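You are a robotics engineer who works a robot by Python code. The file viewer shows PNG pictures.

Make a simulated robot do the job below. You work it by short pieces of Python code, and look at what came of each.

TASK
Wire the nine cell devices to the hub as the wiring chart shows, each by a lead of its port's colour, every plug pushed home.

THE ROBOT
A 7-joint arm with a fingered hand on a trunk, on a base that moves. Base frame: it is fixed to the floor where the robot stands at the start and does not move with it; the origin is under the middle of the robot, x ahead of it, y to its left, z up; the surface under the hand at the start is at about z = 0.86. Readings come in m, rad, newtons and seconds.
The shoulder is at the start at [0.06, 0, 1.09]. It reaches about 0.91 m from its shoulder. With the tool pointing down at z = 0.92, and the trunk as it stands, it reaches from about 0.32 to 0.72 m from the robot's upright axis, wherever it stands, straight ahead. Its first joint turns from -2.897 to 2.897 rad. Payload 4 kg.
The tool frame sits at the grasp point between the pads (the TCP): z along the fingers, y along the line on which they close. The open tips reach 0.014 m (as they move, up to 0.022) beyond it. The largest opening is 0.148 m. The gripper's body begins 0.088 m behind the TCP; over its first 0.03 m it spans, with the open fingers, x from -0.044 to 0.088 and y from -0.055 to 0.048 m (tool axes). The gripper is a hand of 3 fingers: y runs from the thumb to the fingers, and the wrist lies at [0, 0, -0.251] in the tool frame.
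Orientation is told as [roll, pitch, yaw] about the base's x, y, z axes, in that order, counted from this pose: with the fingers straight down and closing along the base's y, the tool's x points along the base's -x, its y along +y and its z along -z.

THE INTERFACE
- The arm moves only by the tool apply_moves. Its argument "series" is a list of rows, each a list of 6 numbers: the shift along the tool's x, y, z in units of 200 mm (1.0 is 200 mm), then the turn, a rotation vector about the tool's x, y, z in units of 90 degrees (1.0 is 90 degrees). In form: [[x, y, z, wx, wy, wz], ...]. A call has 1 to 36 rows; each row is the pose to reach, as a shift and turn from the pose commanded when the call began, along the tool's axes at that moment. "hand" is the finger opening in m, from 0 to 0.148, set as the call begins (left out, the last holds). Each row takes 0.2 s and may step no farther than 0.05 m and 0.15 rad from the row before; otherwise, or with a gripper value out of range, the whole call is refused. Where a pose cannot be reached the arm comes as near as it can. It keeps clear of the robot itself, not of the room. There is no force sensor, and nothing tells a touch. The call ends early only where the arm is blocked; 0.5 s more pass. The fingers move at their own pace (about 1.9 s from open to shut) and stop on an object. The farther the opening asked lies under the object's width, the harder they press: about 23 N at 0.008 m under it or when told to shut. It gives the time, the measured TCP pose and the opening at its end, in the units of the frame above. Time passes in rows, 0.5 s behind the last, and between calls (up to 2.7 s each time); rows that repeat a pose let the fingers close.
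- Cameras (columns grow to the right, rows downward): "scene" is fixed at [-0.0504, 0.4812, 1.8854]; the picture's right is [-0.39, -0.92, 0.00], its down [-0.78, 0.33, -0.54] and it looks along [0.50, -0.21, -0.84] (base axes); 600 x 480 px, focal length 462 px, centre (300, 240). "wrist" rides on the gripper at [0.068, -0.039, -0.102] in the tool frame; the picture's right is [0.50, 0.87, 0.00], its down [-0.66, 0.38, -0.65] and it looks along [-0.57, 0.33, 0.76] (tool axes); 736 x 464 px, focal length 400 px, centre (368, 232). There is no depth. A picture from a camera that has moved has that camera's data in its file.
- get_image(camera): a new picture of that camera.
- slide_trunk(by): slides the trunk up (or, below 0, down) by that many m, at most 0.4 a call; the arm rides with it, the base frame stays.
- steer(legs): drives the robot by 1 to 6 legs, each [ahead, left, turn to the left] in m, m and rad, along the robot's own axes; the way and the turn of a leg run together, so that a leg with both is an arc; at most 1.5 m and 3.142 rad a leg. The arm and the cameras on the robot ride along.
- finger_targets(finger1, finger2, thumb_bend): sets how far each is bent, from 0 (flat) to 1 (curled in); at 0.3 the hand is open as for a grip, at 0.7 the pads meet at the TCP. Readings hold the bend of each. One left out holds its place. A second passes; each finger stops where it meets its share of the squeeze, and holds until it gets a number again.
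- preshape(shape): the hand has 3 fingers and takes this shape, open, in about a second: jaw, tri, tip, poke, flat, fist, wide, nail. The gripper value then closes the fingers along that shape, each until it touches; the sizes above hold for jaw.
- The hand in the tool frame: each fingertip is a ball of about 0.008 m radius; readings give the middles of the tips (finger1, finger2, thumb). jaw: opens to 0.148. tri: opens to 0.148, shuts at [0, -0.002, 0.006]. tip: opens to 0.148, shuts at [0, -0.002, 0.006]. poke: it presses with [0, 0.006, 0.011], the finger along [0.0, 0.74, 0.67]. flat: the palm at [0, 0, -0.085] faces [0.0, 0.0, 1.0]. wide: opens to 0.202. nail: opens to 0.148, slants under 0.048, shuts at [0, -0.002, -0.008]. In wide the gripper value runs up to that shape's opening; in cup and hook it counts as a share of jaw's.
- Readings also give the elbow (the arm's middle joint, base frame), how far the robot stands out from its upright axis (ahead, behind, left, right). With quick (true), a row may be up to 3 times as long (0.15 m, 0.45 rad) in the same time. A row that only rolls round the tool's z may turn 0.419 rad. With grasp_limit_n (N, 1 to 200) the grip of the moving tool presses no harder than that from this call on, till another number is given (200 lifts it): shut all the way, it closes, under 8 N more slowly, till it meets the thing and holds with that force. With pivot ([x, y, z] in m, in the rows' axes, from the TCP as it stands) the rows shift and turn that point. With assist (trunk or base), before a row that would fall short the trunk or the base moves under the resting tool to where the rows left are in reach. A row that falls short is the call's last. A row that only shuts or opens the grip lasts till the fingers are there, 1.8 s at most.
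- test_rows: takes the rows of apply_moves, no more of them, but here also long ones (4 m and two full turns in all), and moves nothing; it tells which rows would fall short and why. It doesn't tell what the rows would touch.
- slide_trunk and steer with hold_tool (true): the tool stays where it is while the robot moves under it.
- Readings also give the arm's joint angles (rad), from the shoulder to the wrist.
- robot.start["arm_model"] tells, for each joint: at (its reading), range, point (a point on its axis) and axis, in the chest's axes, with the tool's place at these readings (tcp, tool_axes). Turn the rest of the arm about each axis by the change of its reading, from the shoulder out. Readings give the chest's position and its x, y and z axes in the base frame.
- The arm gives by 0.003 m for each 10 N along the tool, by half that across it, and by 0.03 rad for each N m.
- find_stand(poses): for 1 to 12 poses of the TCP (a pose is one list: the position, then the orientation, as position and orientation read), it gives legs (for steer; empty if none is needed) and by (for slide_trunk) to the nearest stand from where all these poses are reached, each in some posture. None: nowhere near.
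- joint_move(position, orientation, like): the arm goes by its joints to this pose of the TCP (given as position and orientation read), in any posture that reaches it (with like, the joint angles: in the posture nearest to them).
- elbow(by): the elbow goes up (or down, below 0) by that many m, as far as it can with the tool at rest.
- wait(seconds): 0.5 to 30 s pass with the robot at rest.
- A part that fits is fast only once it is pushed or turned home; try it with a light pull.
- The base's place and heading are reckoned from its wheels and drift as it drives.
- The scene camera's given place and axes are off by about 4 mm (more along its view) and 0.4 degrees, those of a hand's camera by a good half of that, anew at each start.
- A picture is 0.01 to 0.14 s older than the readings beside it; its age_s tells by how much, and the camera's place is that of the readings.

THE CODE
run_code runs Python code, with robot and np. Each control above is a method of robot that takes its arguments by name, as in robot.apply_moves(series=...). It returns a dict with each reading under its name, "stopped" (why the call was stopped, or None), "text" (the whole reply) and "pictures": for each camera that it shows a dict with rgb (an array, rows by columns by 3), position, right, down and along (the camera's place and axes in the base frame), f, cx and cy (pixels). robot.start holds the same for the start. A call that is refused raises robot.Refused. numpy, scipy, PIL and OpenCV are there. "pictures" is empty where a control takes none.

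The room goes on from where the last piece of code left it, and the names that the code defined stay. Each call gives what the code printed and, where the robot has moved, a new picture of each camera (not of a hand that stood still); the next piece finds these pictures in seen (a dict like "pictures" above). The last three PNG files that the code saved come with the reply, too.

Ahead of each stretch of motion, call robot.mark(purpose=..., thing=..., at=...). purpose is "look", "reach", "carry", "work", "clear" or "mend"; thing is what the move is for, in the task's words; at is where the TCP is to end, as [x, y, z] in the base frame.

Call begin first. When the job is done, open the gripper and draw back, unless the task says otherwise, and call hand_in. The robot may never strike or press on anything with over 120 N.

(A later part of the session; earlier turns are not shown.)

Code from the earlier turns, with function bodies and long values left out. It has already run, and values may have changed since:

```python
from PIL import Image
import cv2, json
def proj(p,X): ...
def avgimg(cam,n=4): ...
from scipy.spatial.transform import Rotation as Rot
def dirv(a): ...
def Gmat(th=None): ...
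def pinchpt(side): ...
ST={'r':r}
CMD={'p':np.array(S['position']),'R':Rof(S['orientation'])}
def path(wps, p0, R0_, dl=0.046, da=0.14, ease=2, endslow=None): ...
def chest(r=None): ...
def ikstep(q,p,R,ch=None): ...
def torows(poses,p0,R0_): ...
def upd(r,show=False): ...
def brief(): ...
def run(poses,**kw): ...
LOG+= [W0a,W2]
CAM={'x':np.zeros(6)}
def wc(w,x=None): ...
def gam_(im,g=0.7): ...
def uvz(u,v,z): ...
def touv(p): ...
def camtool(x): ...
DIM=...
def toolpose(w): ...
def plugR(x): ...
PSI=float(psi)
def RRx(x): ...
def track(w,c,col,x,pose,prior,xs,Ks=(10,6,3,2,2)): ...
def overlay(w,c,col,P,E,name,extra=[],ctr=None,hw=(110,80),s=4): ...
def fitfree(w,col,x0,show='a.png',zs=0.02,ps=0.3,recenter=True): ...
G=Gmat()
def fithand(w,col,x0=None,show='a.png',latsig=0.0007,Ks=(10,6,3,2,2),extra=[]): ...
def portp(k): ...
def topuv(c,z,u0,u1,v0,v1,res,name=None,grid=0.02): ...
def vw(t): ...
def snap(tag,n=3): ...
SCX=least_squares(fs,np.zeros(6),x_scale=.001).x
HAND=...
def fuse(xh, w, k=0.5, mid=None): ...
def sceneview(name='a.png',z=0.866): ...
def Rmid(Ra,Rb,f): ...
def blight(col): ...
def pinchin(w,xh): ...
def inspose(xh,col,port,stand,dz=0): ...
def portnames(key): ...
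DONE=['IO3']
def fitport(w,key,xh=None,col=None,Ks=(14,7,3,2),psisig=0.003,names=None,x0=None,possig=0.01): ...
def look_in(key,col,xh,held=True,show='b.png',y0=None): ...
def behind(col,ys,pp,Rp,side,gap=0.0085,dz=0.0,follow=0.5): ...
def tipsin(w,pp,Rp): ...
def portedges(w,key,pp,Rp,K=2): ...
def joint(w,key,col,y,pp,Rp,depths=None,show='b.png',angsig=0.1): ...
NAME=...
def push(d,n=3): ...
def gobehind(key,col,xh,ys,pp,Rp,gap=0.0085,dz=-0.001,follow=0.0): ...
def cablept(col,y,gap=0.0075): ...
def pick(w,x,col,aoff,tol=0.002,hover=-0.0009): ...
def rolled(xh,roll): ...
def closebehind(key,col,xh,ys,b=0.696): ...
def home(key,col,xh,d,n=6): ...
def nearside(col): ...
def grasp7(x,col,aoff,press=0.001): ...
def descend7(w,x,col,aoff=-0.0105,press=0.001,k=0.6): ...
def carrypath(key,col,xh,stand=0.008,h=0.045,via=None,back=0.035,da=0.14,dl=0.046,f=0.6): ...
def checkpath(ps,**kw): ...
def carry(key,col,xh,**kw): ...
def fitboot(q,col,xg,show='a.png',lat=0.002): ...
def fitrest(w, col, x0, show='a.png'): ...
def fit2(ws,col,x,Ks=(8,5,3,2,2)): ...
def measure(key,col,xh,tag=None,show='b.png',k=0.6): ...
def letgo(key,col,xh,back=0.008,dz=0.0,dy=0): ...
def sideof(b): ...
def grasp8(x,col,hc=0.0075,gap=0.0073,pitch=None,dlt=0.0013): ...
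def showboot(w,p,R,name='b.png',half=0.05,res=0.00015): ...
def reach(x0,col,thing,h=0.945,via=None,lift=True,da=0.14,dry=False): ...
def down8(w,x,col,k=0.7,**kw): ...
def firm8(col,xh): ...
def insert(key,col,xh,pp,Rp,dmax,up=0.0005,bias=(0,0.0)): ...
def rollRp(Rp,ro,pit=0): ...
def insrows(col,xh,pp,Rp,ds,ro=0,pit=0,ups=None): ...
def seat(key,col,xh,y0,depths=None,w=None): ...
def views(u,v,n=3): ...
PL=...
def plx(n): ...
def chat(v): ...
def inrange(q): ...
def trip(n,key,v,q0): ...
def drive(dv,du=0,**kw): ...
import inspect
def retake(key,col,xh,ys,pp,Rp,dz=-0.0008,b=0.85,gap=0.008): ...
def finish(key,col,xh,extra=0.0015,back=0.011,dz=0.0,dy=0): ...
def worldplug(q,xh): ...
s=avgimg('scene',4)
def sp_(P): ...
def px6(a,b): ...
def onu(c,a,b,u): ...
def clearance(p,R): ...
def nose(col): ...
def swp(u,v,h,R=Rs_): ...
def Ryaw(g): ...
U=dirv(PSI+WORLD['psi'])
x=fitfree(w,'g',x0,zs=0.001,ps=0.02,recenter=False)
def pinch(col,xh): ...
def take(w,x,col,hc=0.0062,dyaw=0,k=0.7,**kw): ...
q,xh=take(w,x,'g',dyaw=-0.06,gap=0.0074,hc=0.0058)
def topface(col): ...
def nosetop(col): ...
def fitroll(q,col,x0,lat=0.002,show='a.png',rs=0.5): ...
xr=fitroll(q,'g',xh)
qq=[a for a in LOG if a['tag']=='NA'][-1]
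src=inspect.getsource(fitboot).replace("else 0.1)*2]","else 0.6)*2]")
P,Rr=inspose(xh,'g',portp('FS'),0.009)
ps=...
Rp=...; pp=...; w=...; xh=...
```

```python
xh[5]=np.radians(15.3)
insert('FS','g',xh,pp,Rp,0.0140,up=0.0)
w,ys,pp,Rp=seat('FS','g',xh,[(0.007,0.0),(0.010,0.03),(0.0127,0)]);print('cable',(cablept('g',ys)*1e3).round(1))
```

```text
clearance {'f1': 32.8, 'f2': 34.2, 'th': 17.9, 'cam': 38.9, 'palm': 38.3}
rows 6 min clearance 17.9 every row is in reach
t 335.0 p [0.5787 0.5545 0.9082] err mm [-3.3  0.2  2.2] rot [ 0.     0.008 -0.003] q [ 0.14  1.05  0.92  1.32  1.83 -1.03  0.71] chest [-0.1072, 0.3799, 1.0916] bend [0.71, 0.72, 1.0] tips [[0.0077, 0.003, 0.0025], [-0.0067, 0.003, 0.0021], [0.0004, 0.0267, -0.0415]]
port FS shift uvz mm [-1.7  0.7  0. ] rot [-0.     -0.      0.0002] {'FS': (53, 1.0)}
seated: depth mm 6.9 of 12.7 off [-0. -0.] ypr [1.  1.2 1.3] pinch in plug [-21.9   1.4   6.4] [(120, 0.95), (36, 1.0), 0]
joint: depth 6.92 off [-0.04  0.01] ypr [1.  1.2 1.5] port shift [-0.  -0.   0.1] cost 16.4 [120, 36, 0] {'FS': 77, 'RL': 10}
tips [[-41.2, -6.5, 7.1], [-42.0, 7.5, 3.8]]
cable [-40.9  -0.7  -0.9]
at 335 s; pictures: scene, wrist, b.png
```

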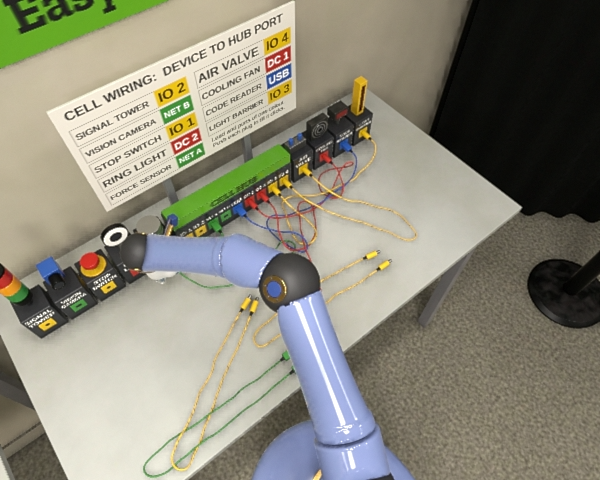

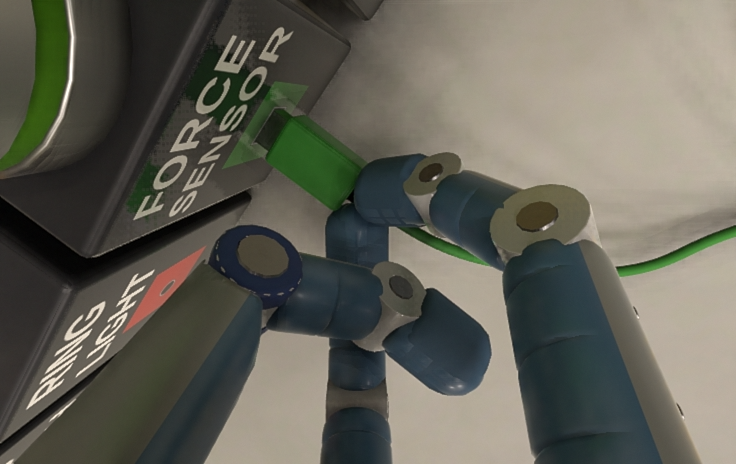

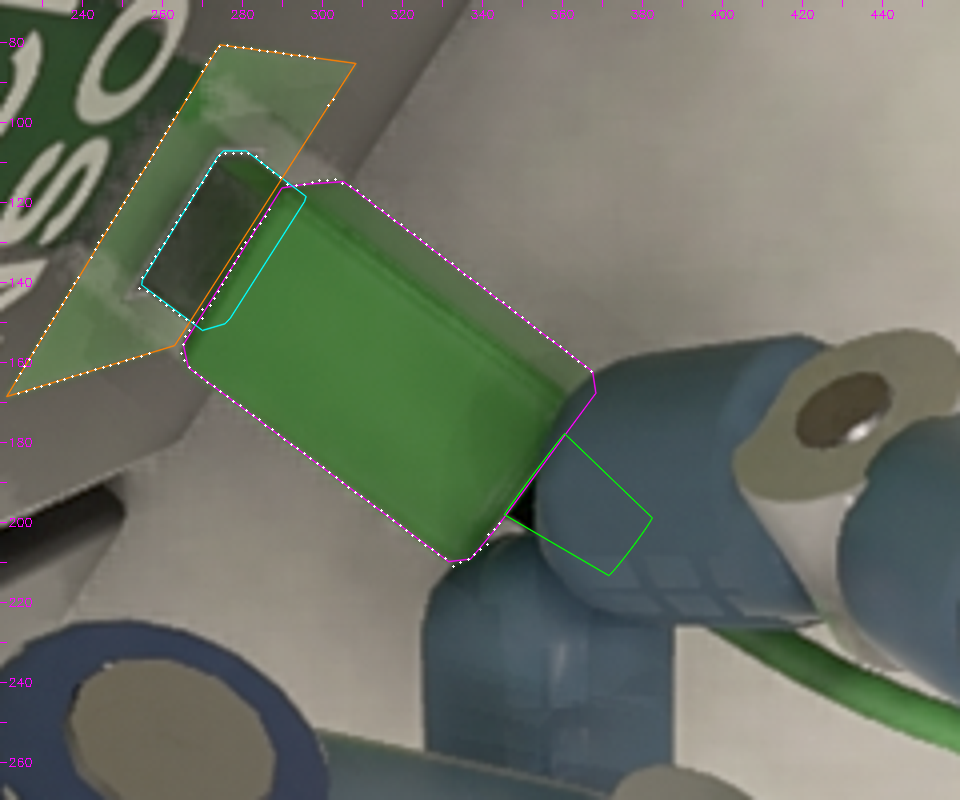

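```python
w,ys,pp,Rp=home('FS','g',xh,[0.0100,0.0005,0.0010],5)
```

```text
t 336.5 p [0.5854 0.5576 0.9073] err mm [-6.1  0.2  0.3] rot [-0.002  0.01  -0.002] q [ 0.12  1.07  0.92  1.27  1.84 -1.05  0.68] chest [-0.1088, 0.3801, 1.0905] bend [0.7, 0.71, 1.0] tips [[0.0069, 0.0073, 0.0035], [-0.0061, 0.0078, 0.0015], [-0.0001, 0.0281, -0.0378]]
port FS shift uvz mm [-0.6  1.6  0.8] rot [-0.0001  0.0003 -0.0003] {'FS': (86, 0.81)}
seated: depth mm 8.4 of 12.7 off [-0. -0.] ypr [0.8 5.4 2.2] pinch in plug [-20.7   2.    7.7] [(116, 0.95), (32, 0.88), 0]
joint: depth 8.30 off [-0.06  0.01] ypr [0.8 4.9 2.1] port shift [ 0.2  0.1 -0.4] cost 16.3 [114, 32, 0] {'FS': 56}
tips [[-38.7, -5.4, 5.3], [-40.5, 7.5, 3.7]]
cable [-39.4  -0.6  -3.4]
at 336 s; pictures: scene, wrist, b.png
```

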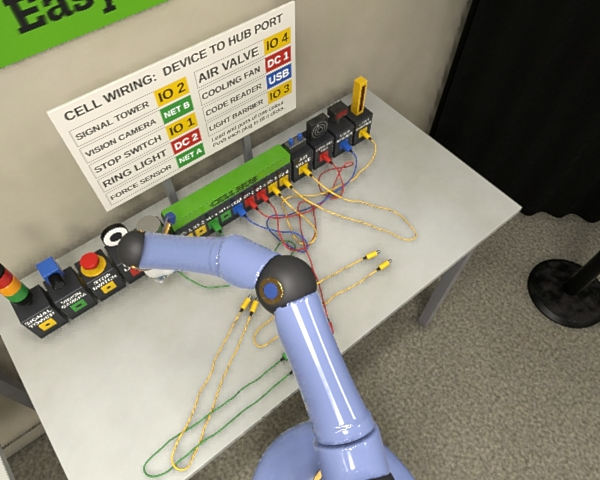

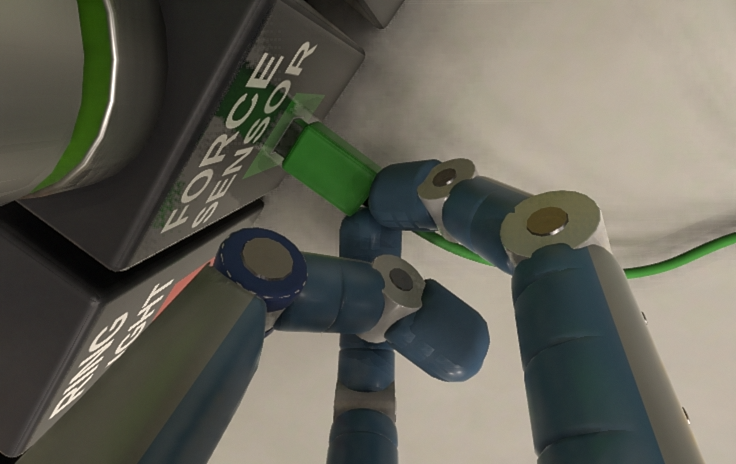

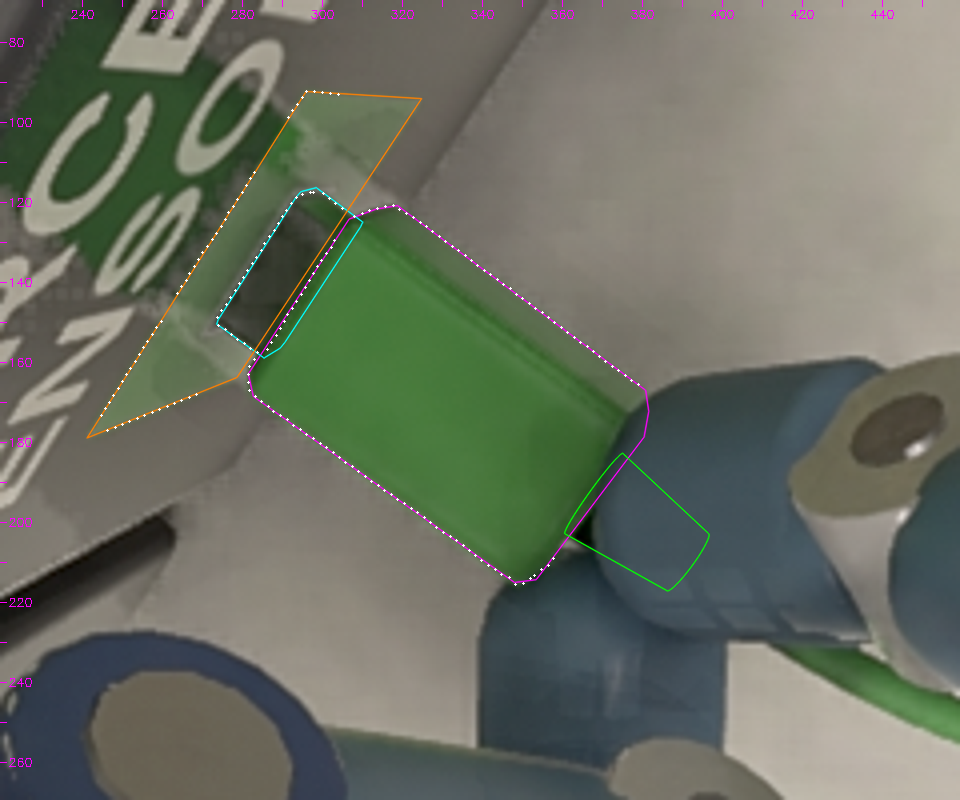

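```python
w,ys,pp,Rp=home('FS','g',xh,[0.0025,0.0003,0.003],3)
```

```text
t 337.3 p [0.5886 0.5587 0.9098] err mm [-5.2  0.3 -0.2] rot [-0.002  0.01  -0.002] q [ 0.11  1.08  0.92  1.26  1.85 -1.05  0.67] chest [-0.108, 0.381, 1.0904] bend [0.7, 0.71, 1.0] tips [[0.0069, 0.0073, 0.0035], [-0.0077, 0.007, 0.0027], [-0.0002, 0.028, -0.0401]]
port FS shift uvz mm [-0.8 -0.2  0.8] rot [-0.      0.0001 -0.0004] {'FS': (63, 1.0)}
seated: depth mm 12.5 of 12.7 off [-0. -0.] ypr [-0.6  3.4  0.9] pinch in plug [-21.3   1.8   7.6] [(91, 0.99), 0, 0]
joint: depth 12.50 off [-0.02 -0.  ] ypr [-0.5  2.8  1.3] port shift [-0.  -0.   0.1] cost 9.5 [92, 0, 0] {'FS': 90}
tips [[-35.3, -5.1, 6.8], [-36.0, 9.2, 3.9]]
cable [-35.3   0.3  -1.7]
at 337 s; pictures: scene, wrist, b.png
```

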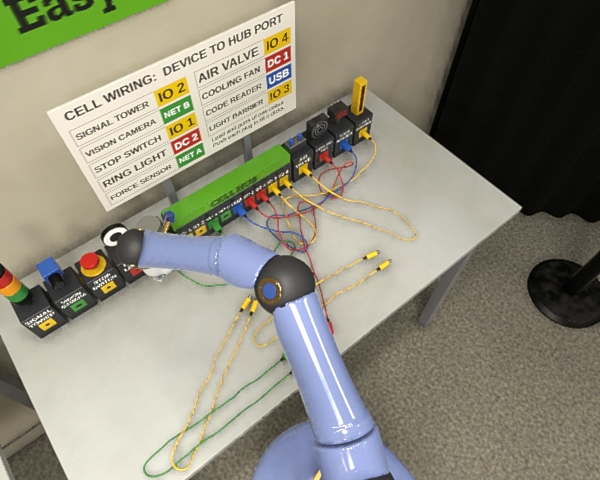

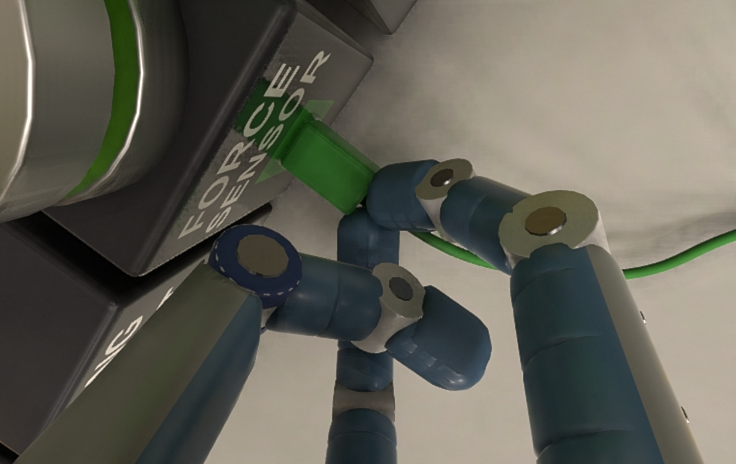

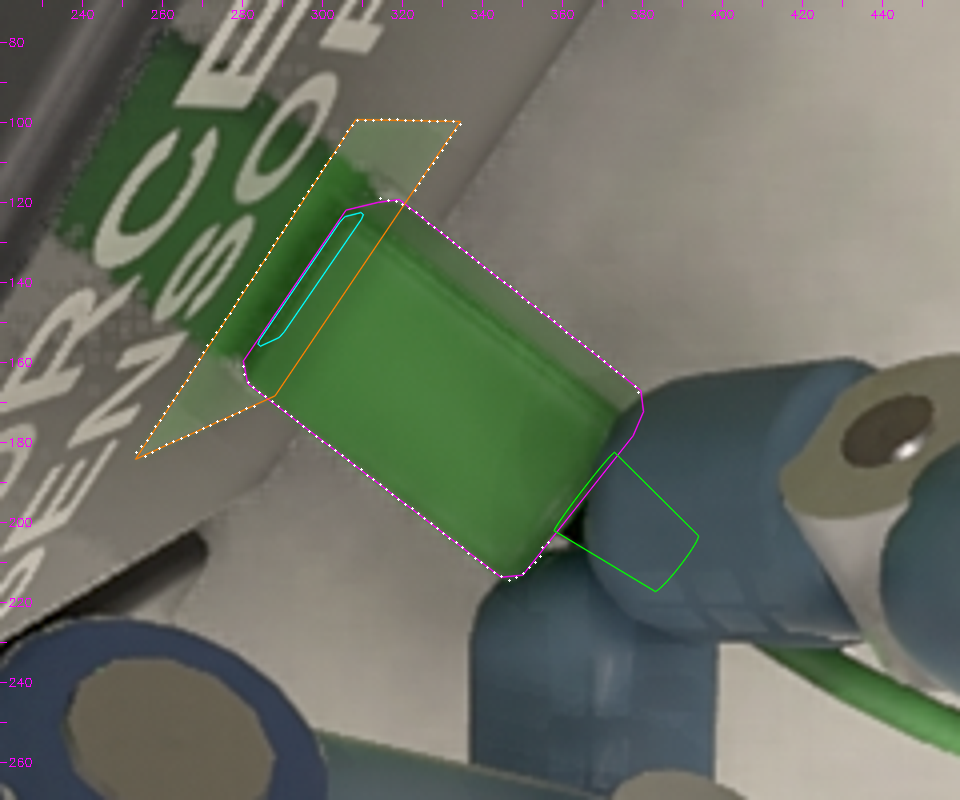

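```python
w,ys,pp,Rp=finish('FS','g',xh,extra=0,back=0.011,dz=-0.002)
DONE.append('FS')
sc=sceneview('c.png');topuv(sc,0.867,0.28,0.60,0.2,0.7,0.0004,'a.png',0.05);0
```

```text
t 338.1 p [0.5827 0.5557 0.9086] err mm [-0.5  0.3  0.7] rot [ 0.003  0.004 -0.002] q [ 0.13  1.05  0.91  1.32  1.83 -1.03  0.71] chest [-0.1065, 0.3817, 1.0891] bend [0.72, 0.72, 1.0] tips [[0.0069, 0.0012, 0.0021], [-0.0064, 0.0002, 0.0011], [-0.0002, 0.028, -0.0401]]
t 339.4 p [0.5825 0.5557 0.9083] err mm [-0.7  0.3  0.4] rot [ 0.003  0.004 -0.002] q [ 0.13  1.05  0.91  1.32  1.83 -1.03  0.71] chest [-0.1066, 0.3817, 1.0891] bend [0.65, 0.65, 1.0] tips [[0.0169, 0.0089, 0.006], [-0.0147, 0.0085, 0.005], [0.0001, 0.0282, -0.0391]]
port FS shift uvz mm [-0.1  0.   0.7] rot [-0.      0.0001 -0.0003] {'FS': (70, 0.97)}
seated: depth mm 12.6 of 12.7 off [-0. -0.] ypr [-0.7  2.9  1. ] pinch in plug [-28.7  -1.7   2.6] [(104, 0.97), 0, (37, 0.76)]
joint: depth 12.56 off [-0.03 -0.  ] ypr [-0.6  2.3  1. ] port shift [ 0.1  0.  -0.3] cost 15.8 [104, 0, 37] {'FS': 50}
tips [[-42.1, -16.7, 4.2], [-43.5, 14.1, -2.8]]
at 339 s; pictures: scene, wrist, b.png, c.png, a.png
```

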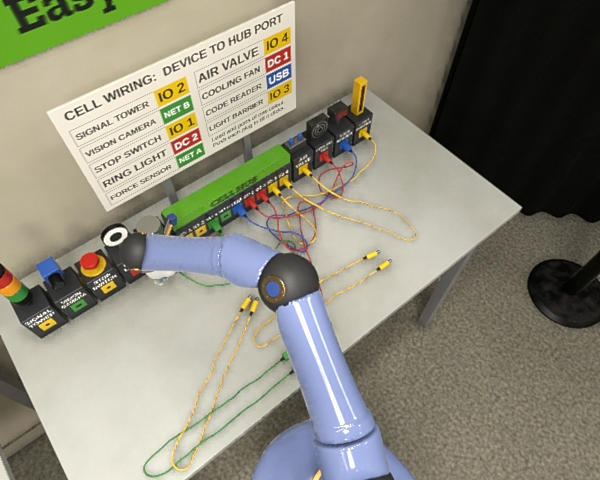

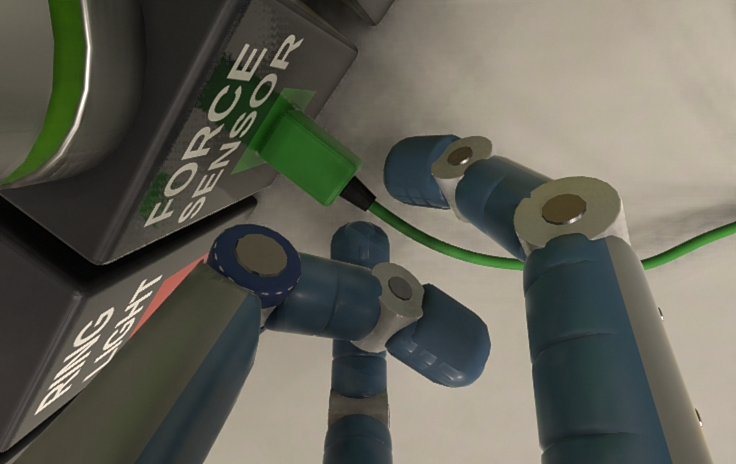

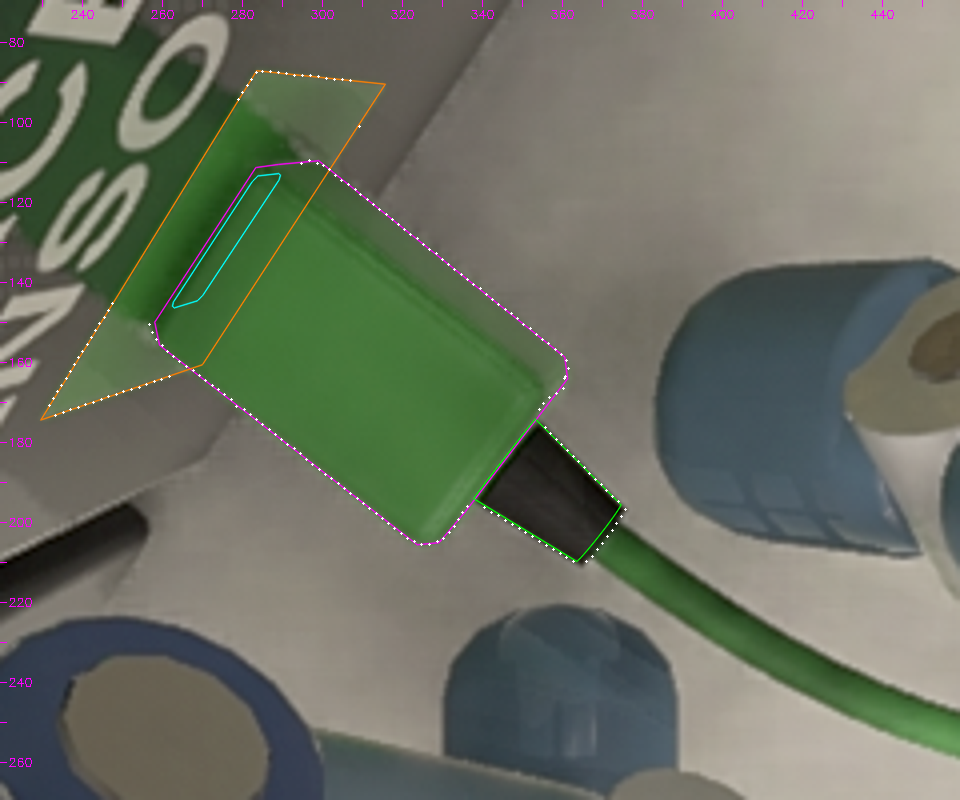

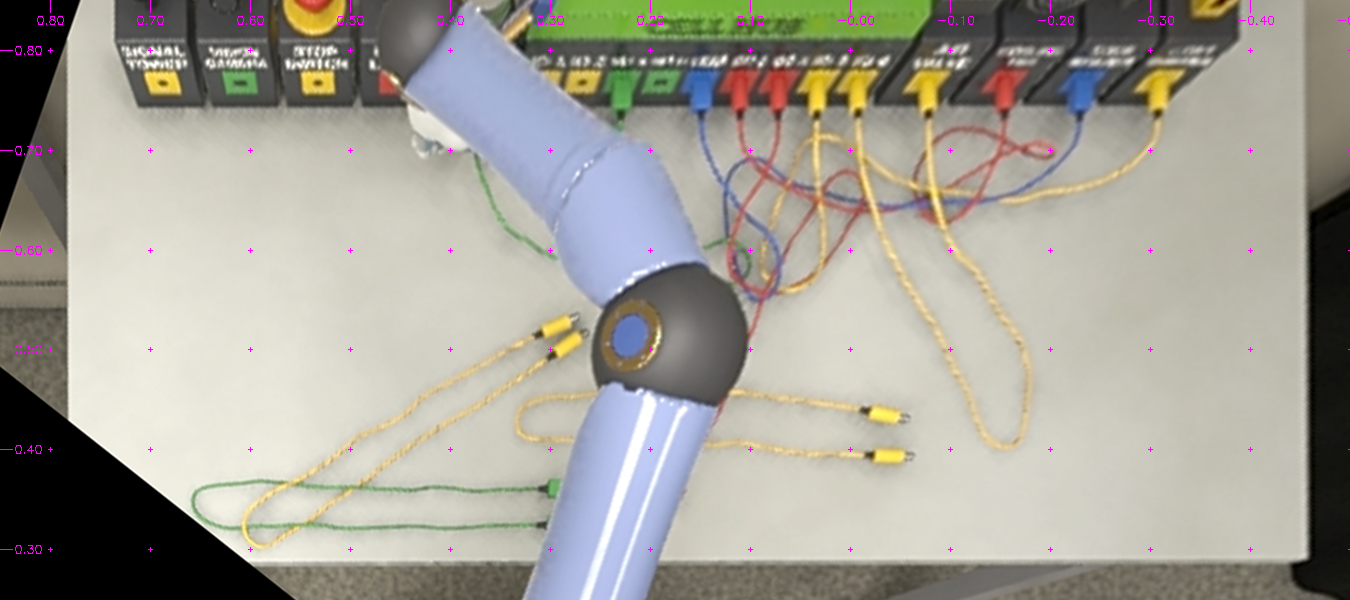

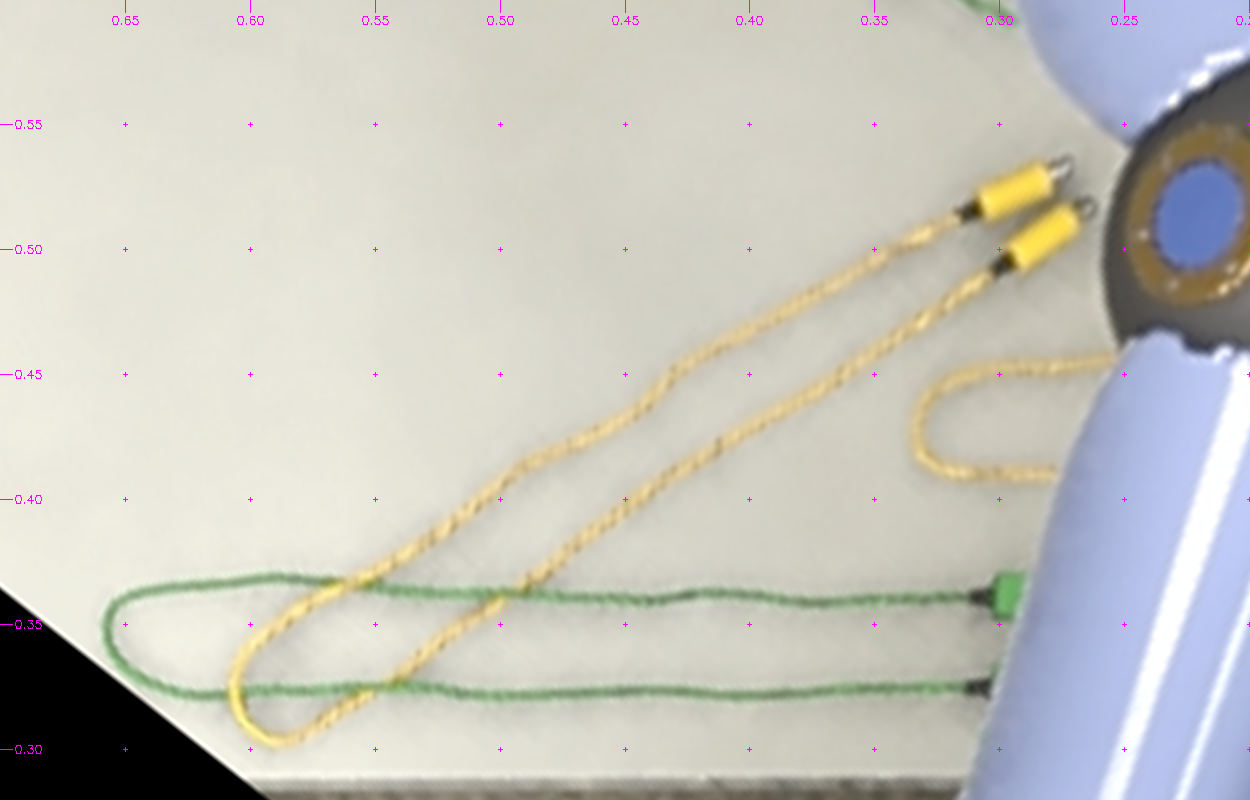

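```python
q0=np.array(ST['r']['joint angles']);ch=chest();print(touv(ch[0]))
def simto(q,ps,ch=ch):
    Q=[];em=0
    for p_,R_ in ps:
        q,e=ikstep(q,p_,R_,ch);Q.append(q);em=max(em,e)
    return np.array(Q),em
for key,col in(('ST','y'),('VC','g'),('NB','g'),('IO2','y'),('SS','y')):
    for pit in(7,12):
        xg=np.r_[G@np.array([0.024,0,-0.002]),0,np.radians(pit),0]
        P,Rr=inspose(xg,col,portp(key),-DIM[col]['nl']-0.010)
        ps=path([(uvz(0.6,touv(P)[1],0.94),Rr),(P,Rr)],CMD['p'],CMD['R']);Q,em=simto(q0,ps)
        print(key,pit,Q[-1].round(2),round(em,4),robot.test_rows(series=torows(ps,CMD['p'],CMD['R']))['text'].split('\n')[0][:150],clearance(*inspose(xg,col,portp(key),-DIM[col]['nl']-0.006)))
```

```text
[-0.0027  0.3963  1.0891]
ST 7 [-0.44  1.28  0.98  0.77  1.89 -1.14  0.9 ] 0.0001 every row is in reach {'f1': 28.1, 'f2': 28.1, 'th': 14.2, 'cam': 19.6, 'palm': 32.7}
ST 12 [-0.54  1.36  1.01  0.47  1.97 -1.28  0.71] 0.0001 every row is in reach {'f1': 28.4, 'f2': 28.4, 'th': 9.7, 'cam': 9.5, 'palm': 23.5}
VC 7 [-0.22  1.19  0.98  1.05  1.89 -1.05  0.93] 0.0001 every row is in reach {'f1': 27.9, 'f2': 27.9, 'th': 14.0, 'cam': 42.9, 'palm': 20.6}
VC 12 [-0.27  1.24  1.01  0.88  1.97 -1.16  0.79] 0.0001 every row is in reach {'f1': 28.2, 'f2': 28.2, 'th': 9.6, 'cam': 35.8, 'palm': 11.4}
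NB 7 [ 0.54  1.19  1.07  1.15  2.06 -0.92  0.21] 0.0001 every row is in reach {'f1': 27.9, 'f2': 27.9, 'th': 14.0, 'cam': 25.3, 'palm': 24.4}
NB 12 [ 0.47  1.22  1.06  1.    2.11 -1.06  0.13] 0.0001 every row is in reach {'f1': 28.2, 'f2': 28.2, 'th': 9.6, 'cam': 19.9, 'palm': 18.4}
IO2 7 [ 0.45  1.13  1.04  1.27  2.01 -0.88  0.42] 0.0001 every row is in reach {'f1': 28.1, 'f2': 28.1, 'th': 14.2, 'cam': 25.4, 'palm': 24.5}
IO2 12 [ 0.4   1.17  1.05  1.13  2.07 -1.02  0.33] 0.0001 every row is in reach {'f1': 28.4, 'f2': 28.4, 'th': 9.7, 'cam': 19.9, 'palm': 18.4}
SS 7 [-0.03  1.13  0.99  1.21  1.9  -0.97  0.89] 0.0 every row is in reach {'f1': 28.1, 'f2': 28.1, 'th': 14.2, 'cam': 42.5, 'palm': 42.2}
SS 12 [-0.07  1.17  1.01  1.07  1.98 -1.09  0.76] 0.0001 every row is in reach {'f1': 28.4, 'f2': 28.4, 'th': 9.7, 'cam': 30.9, 'palm': 35.2}
at 339 s; pictures: scene, wrist
```

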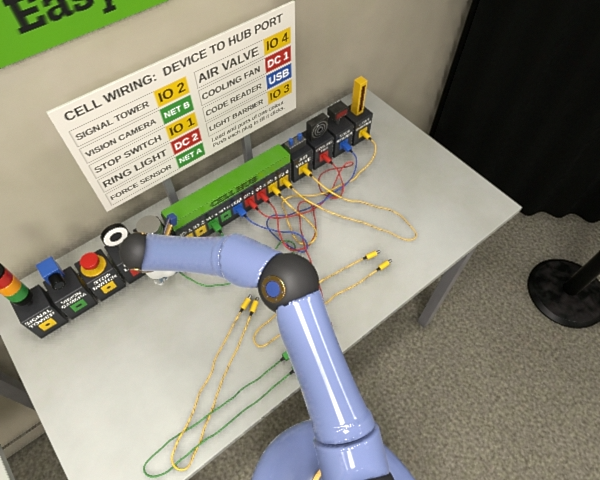

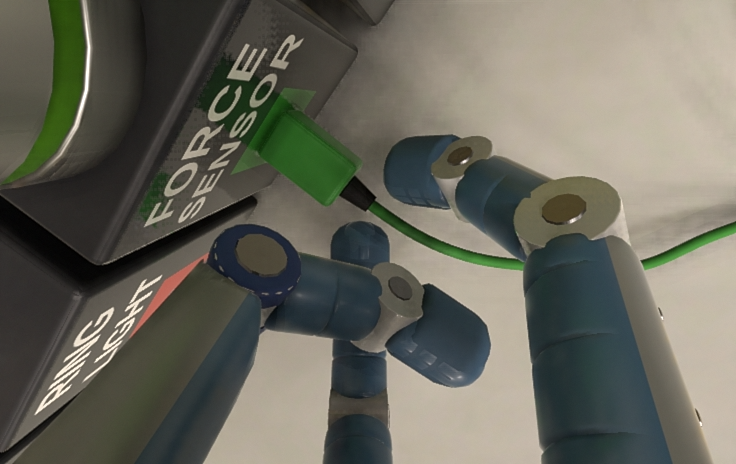

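```python
PL['YD1']=(0.522,0.293,-66);PL['YD2']=(0.503,0.281,-52)
w,x=reach(plx('YD1'),'y','yellow plug for the signal tower',h=0.94)
x2=fitfree(w,'y',plx('YD2'),zs=0.001,ps=0.02,show='c.png',recenter=False);print(touv(x[:3]),touv(x2[:3]),np.degrees([x[3]-PSI,x2[3]-PSI]))
```

```text
rows 12 min clearance 22.4 every row is in reach
t 342.2 p [0.4049 0.4463 0.9048] err mm [-0.5  0.4 -0.1] rot [-0.003 -0.001  0.001] q [ 0.33  0.64  0.82  2.    2.02 -0.93  2.08] chest [-0.1061, 0.3822, 1.0905] bend [0.65, 0.65, 1.0] tips [[0.0144, 0.0077, 0.0069], [-0.0147, 0.0085, 0.005], [-0.0001, 0.0283, -0.0376]]
plug y [0.4256 0.4217 0.8665] above rest mm -1.1 yaw -0.872 pitch,roll deg [-0.2 -0. ] [(100, 0.99), (36, 0.92), (30, 0.93)]
plug y [0.4106 0.4058 0.8662] above rest mm -1.4 yaw -0.709 pitch,roll deg [-0.3 -0. ] [(109, 1.0), (36, 0.94), (32, 0.84)]
[0.5214 0.2952 0.8665] [0.5027 0.2838 0.8662] [-65.1784 -55.821 ]
at 342 s; pictures: scene, wrist, a.png, b.png, c.png
```

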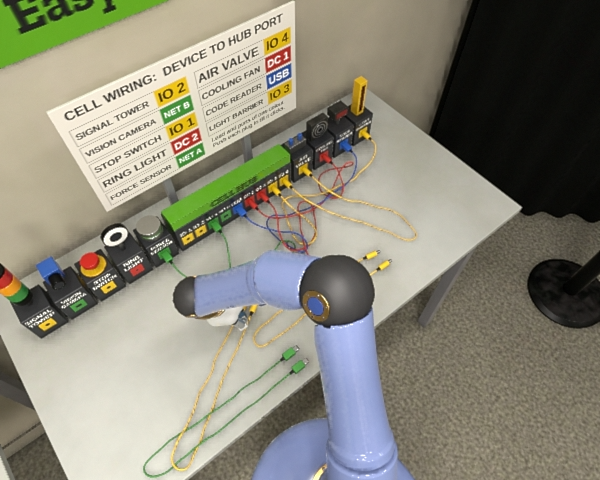

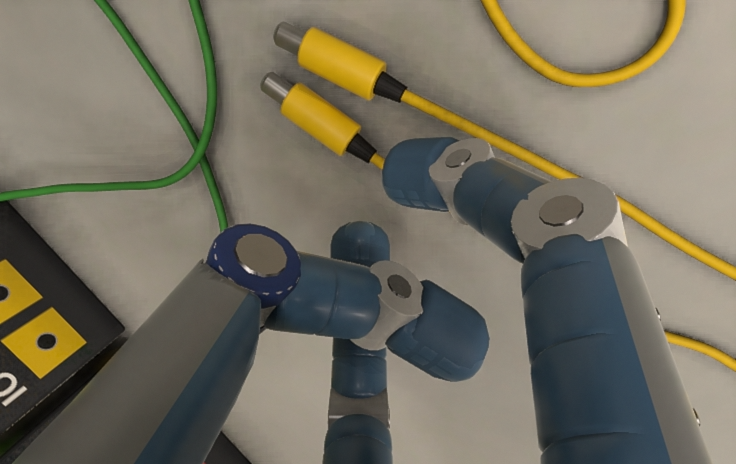

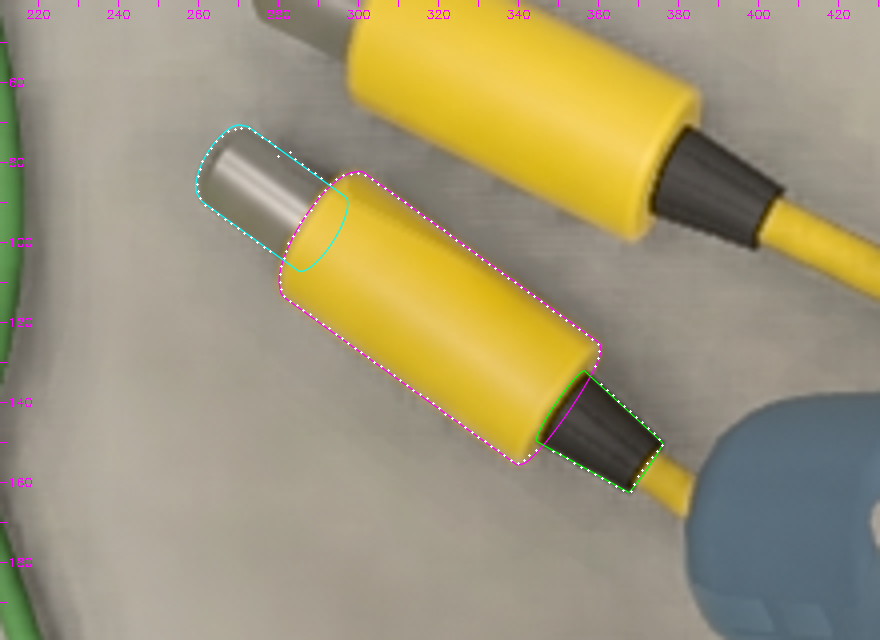

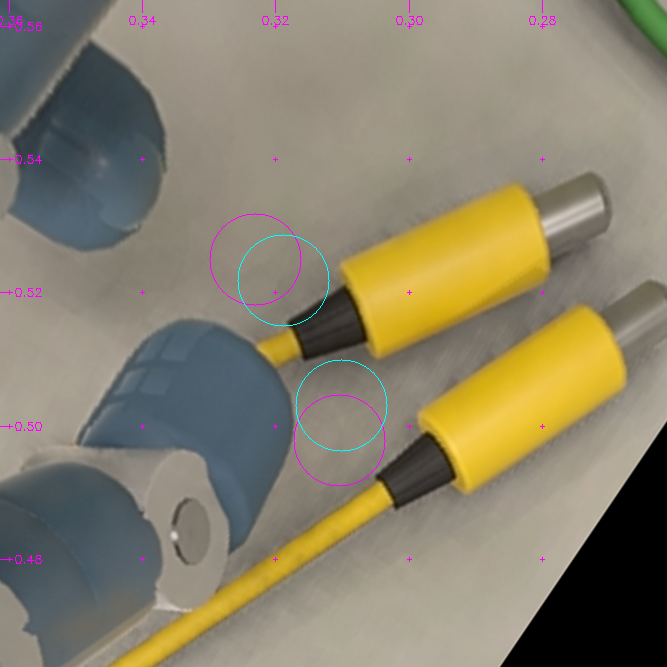

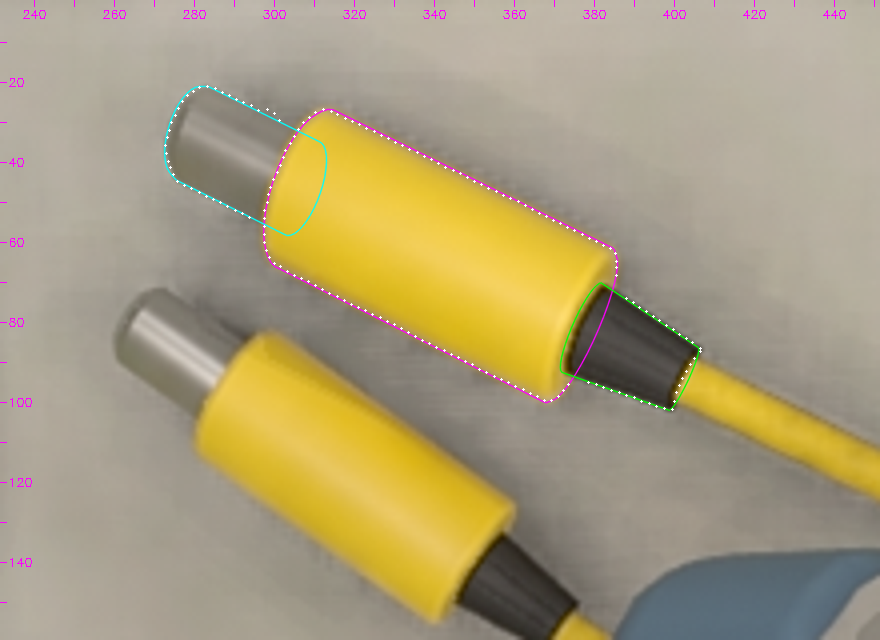

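```python
q,xh=take(w,x,'y',hc=0.0052)
```

```text
rows 4 min clearance 192.9 every row is in reach
t 343.5 p [0.4128 0.4357 0.8759] err mm [-2.2  0.9  1.2] rot [ 0.003 -0.006 -0.003] q [ 0.34  0.71  0.79  1.99  1.93 -0.89  2.1 ] chest [-0.1065, 0.3821, 1.0903] bend [0.66, 0.66, 1.0] tips [[0.0158, 0.0072, 0.0048], [-0.0145, 0.0075, 0.005], [-0.0001, 0.0283, -0.0376]]
hand: centre(G) mm [19.3  0.5 -8.3] ypr [0.4 8.3 0. ] pinch in plug mm [-23.   -1.    3.8] half gap 15.2 tip(G) [44.8  0.6 -4.6] [(115, 1.0), (44, 0.95), (24, 1.0)]
first contact at [-21.3  -0.3   3.3]
weak [[0.009, 0.0025, 0.0019], [-0.008, 0.0032, 0.0026]]
t 346.1 p [0.4134 0.4351 0.8745] err mm [-1.6  0.3 -0.2] rot [ 0.003 -0.006 -0.003] q [ 0.34  0.71  0.78  1.99  1.93 -0.88  2.11] chest [-0.1061, 0.3821, 1.0902] bend [0.72, 0.72, 1.0] tips [[0.0096, -0.0001, 0.0014], [-0.0083, -0.0002, 0.0021], [0.0002, 0.0272, -0.0414]]
hand: centre(G) mm [23.1 -2.2  0.3] ypr [-0.2  7.6  0. ] pinch in plug mm [-22.2   1.5   1.2] half gap 8.9 tip(G) [48.6 -2.2  3.7] [(116, 0.95), (46, 0.91), (3, 0.33)]
at 346 s; pictures: scene, wrist, a.png
```

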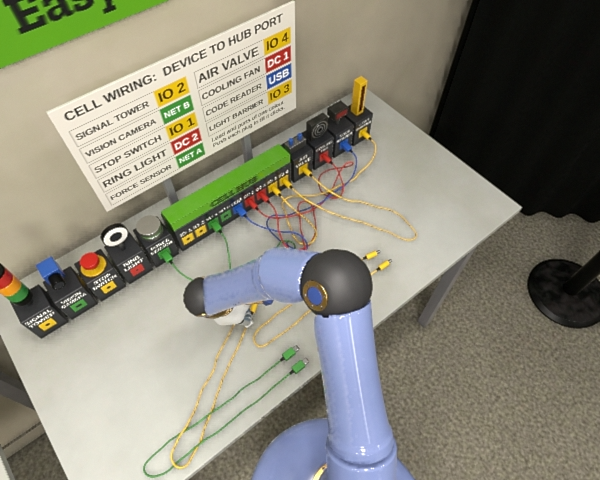

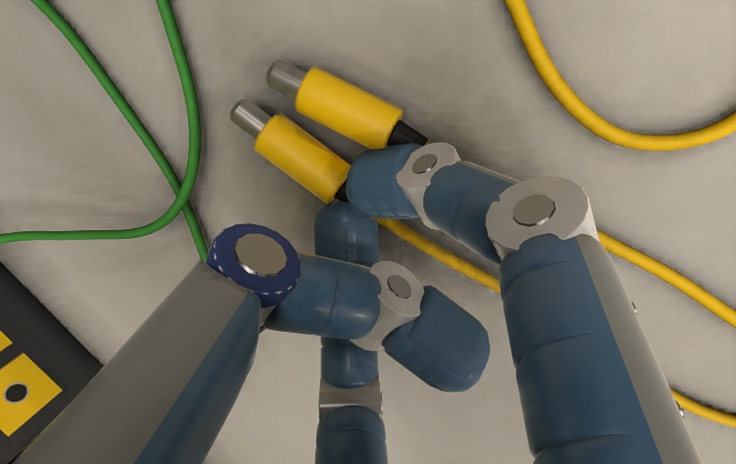

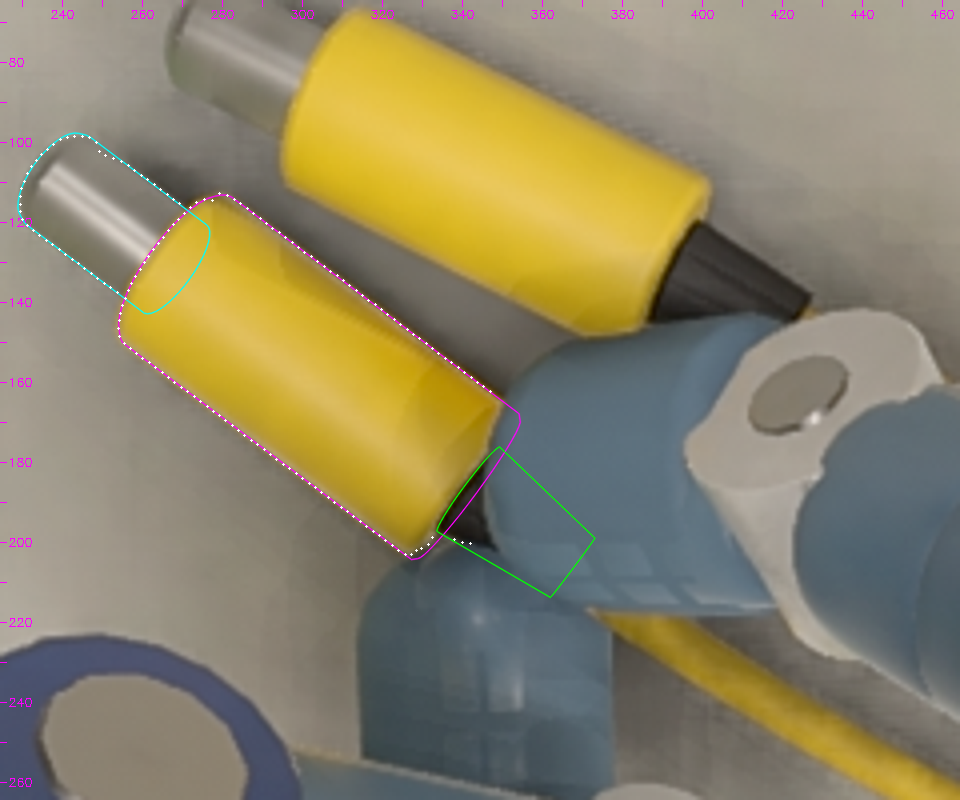

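```python
xh=fuse(xh,q,0.6);xn=xh.copy();xn[:3]+=G@np.array([0.0005,0,-0.0015]);xn[4]+=0.025
w,xh,pp,Rp=carry('ST','y',xn,stand=0.010,via=[(uvz(0.56,0.38,0.935),0.3),(uvz(0.61,0.56,0.94),0.75)])
```

```text
rows 14 min clearance 40.2 every row is in reach
t 349.4 p [0.4803 0.8373 0.9067] err mm [-1.4 -0.1  1.2] rot [-0.001  0.001 -0.005] q [-0.39  1.21  0.99  0.95  1.9  -1.14  1.  ] chest [-0.1061, 0.3821, 1.0904] bend [0.72, 0.72, 1.0] tips [[0.0082, 0.0002, 0.0019], [-0.0083, -0.0002, 0.0021], [0.0002, 0.0272, -0.0414]]
hand: centre(G) mm [25.4  0.1 -3.4] ypr [-2.4 10.4  0.1] pinch in plug mm [-23.7  -1.1   6. ] half gap 8.2 tip(G) [50.7 -0.9  1.2] [(114, 0.97), (46, 0.83), (3, 1.0)]
port ST shift uvz mm [-2.  -0.4  1.1] rot [-0.      0.      0.0001] {'ST': (96, 1.0)}
tip from socket (in, left, up) mm [-9.68 -0.8   1.16] ypr [-2.5  1.4 -0.5]
at 349 s; pictures: scene, wrist, b.png
```

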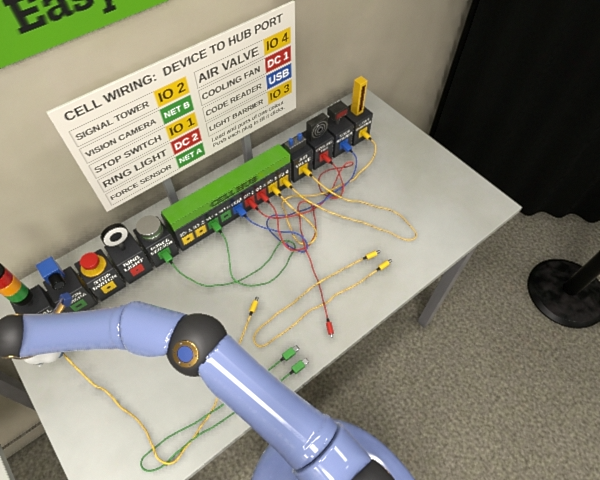

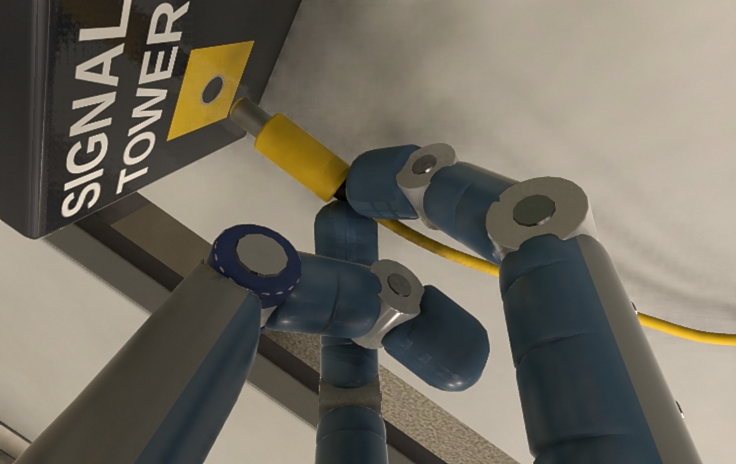

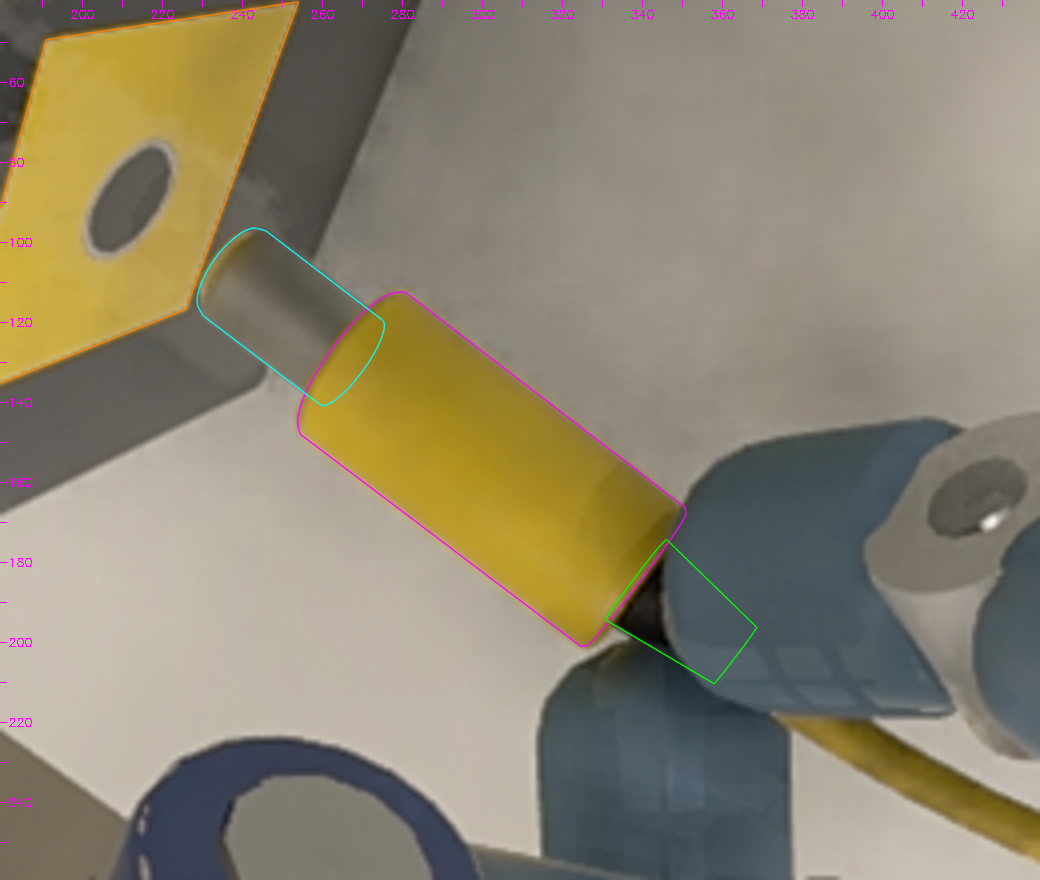

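```python
s2=avgimg('scene',4);sc=wc(s2,SCX)
tp,tR=toolpose(w);cam=HAND['cam']@tR.T+tp;cu=np.array([touv(a) for a in cam]);print(touv(tp),cu.min(0),cu.max(0),cu[cu[:,0].argmax()])
def zoom(img,pts=None):
    im=cv2.resize(gam_(img,0.7)[245:335,10:110],None,fx=8,fy=8,interpolation=cv2.INTER_CUBIC).copy()
    f=lambda P:tuple(int(a) for a in (proj(sc,np.array(P))-[10,245])*8)
    if pts is not None:
        for P in pts: cv2.circle(im,f(P),1,(255,0,255),-1)
    return im,f
a,f=zoom(s2['rgb'],cam[::2]);b,f=zoom(s['rgb'])
# candidate lens models drawn on the earlier, unobstructed picture
for u0,z0_,cl in((0.745,1.004,(255,0,255)),):
    for t in np.linspace(0,6.28,30): cv2.circle(b,f(uvz(u0,0.606+0.013*np.cos(t),z0_+0.013*np.sin(t))),1,cl,-1)
Image.fromarray(np.hstack([a,b])).save('a.png')
```

```text
[0.6821 0.6809 0.9071] [0.6639 0.5832 1.0014] [0.6993 0.6272 1.0442] [0.6993 0.5972 1.0347]
at 349 s; pictures: a.png
```

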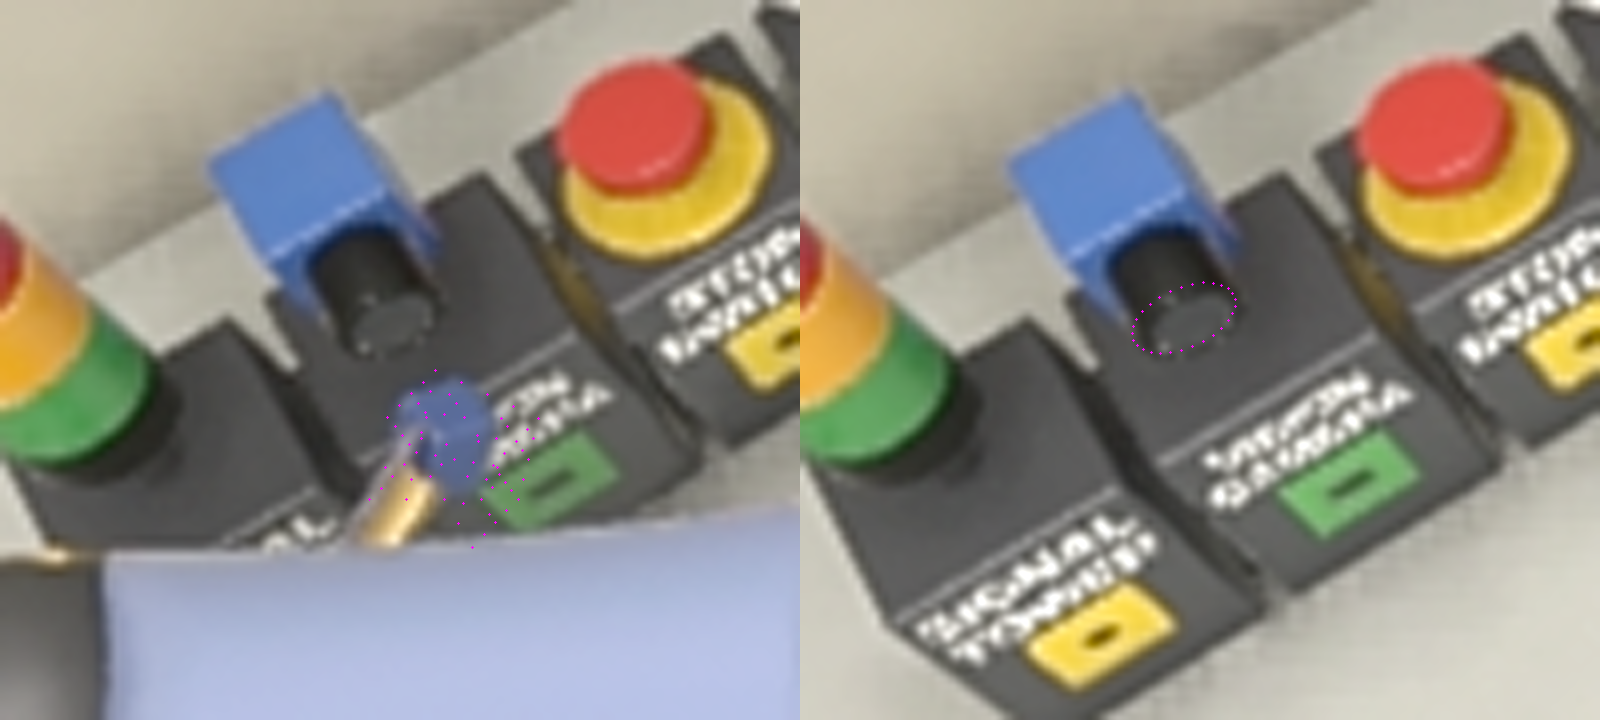

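```python
insert('ST','y',xh,pp,Rp,0.0125,up=-0.0003)
w,ys,pp,Rp=seat('ST','y',xh,[(0.006,0.0),(0.009,0.0),(0.0118,0)]);print('cable',(cablept('y',ys)*1e3).round(1))
```

```text
clearance {'f1': 33.2, 'f2': 34.6, 'th': 16.8, 'cam': 14.9, 'palm': 32.2}
rows 6 min clearance 14.9 every row is in reach
t 351.1 p [0.5008 0.842  0.9058] err mm [-2.7 -0.   0.6] rot [ 0.002  0.002 -0.   ] q [-0.42  1.28  1.02  0.76  1.94 -1.18  0.82] chest [-0.1072, 0.3809, 1.0896] bend [0.71, 0.72, 1.0] tips [[0.0076, 0.0037, 0.0019], [-0.0059, 0.0014, 0.0025], [0.0002, 0.0272, -0.0414]]
port ST shift uvz mm [-0.6  0.5 -0.6] rot [-0.      0.0002 -0.0003] {'ST': (72, 1.0)}
seated: depth mm 6.1 of 11.8 off [-0. -0.] ypr [-1.8  8.4 -0.1] pinch in plug [-20.5  -1.8   9.2] [(114, 0.94), (30, 0.63), 0]
joint: depth 5.95 off [-0.03 -0.04] ypr [-1.2  7.4 -0. ] port shift [ 0.2  0.4 -0.6] cost 32.6 [113, 29, 0] {'ST': 106}
tips [[-42.2, -7.7, 3.6], [-40.4, 5.9, 4.0]]
cable [-40.8   0.9  -5.3]
at 351 s; pictures: scene, wrist, b.png
```

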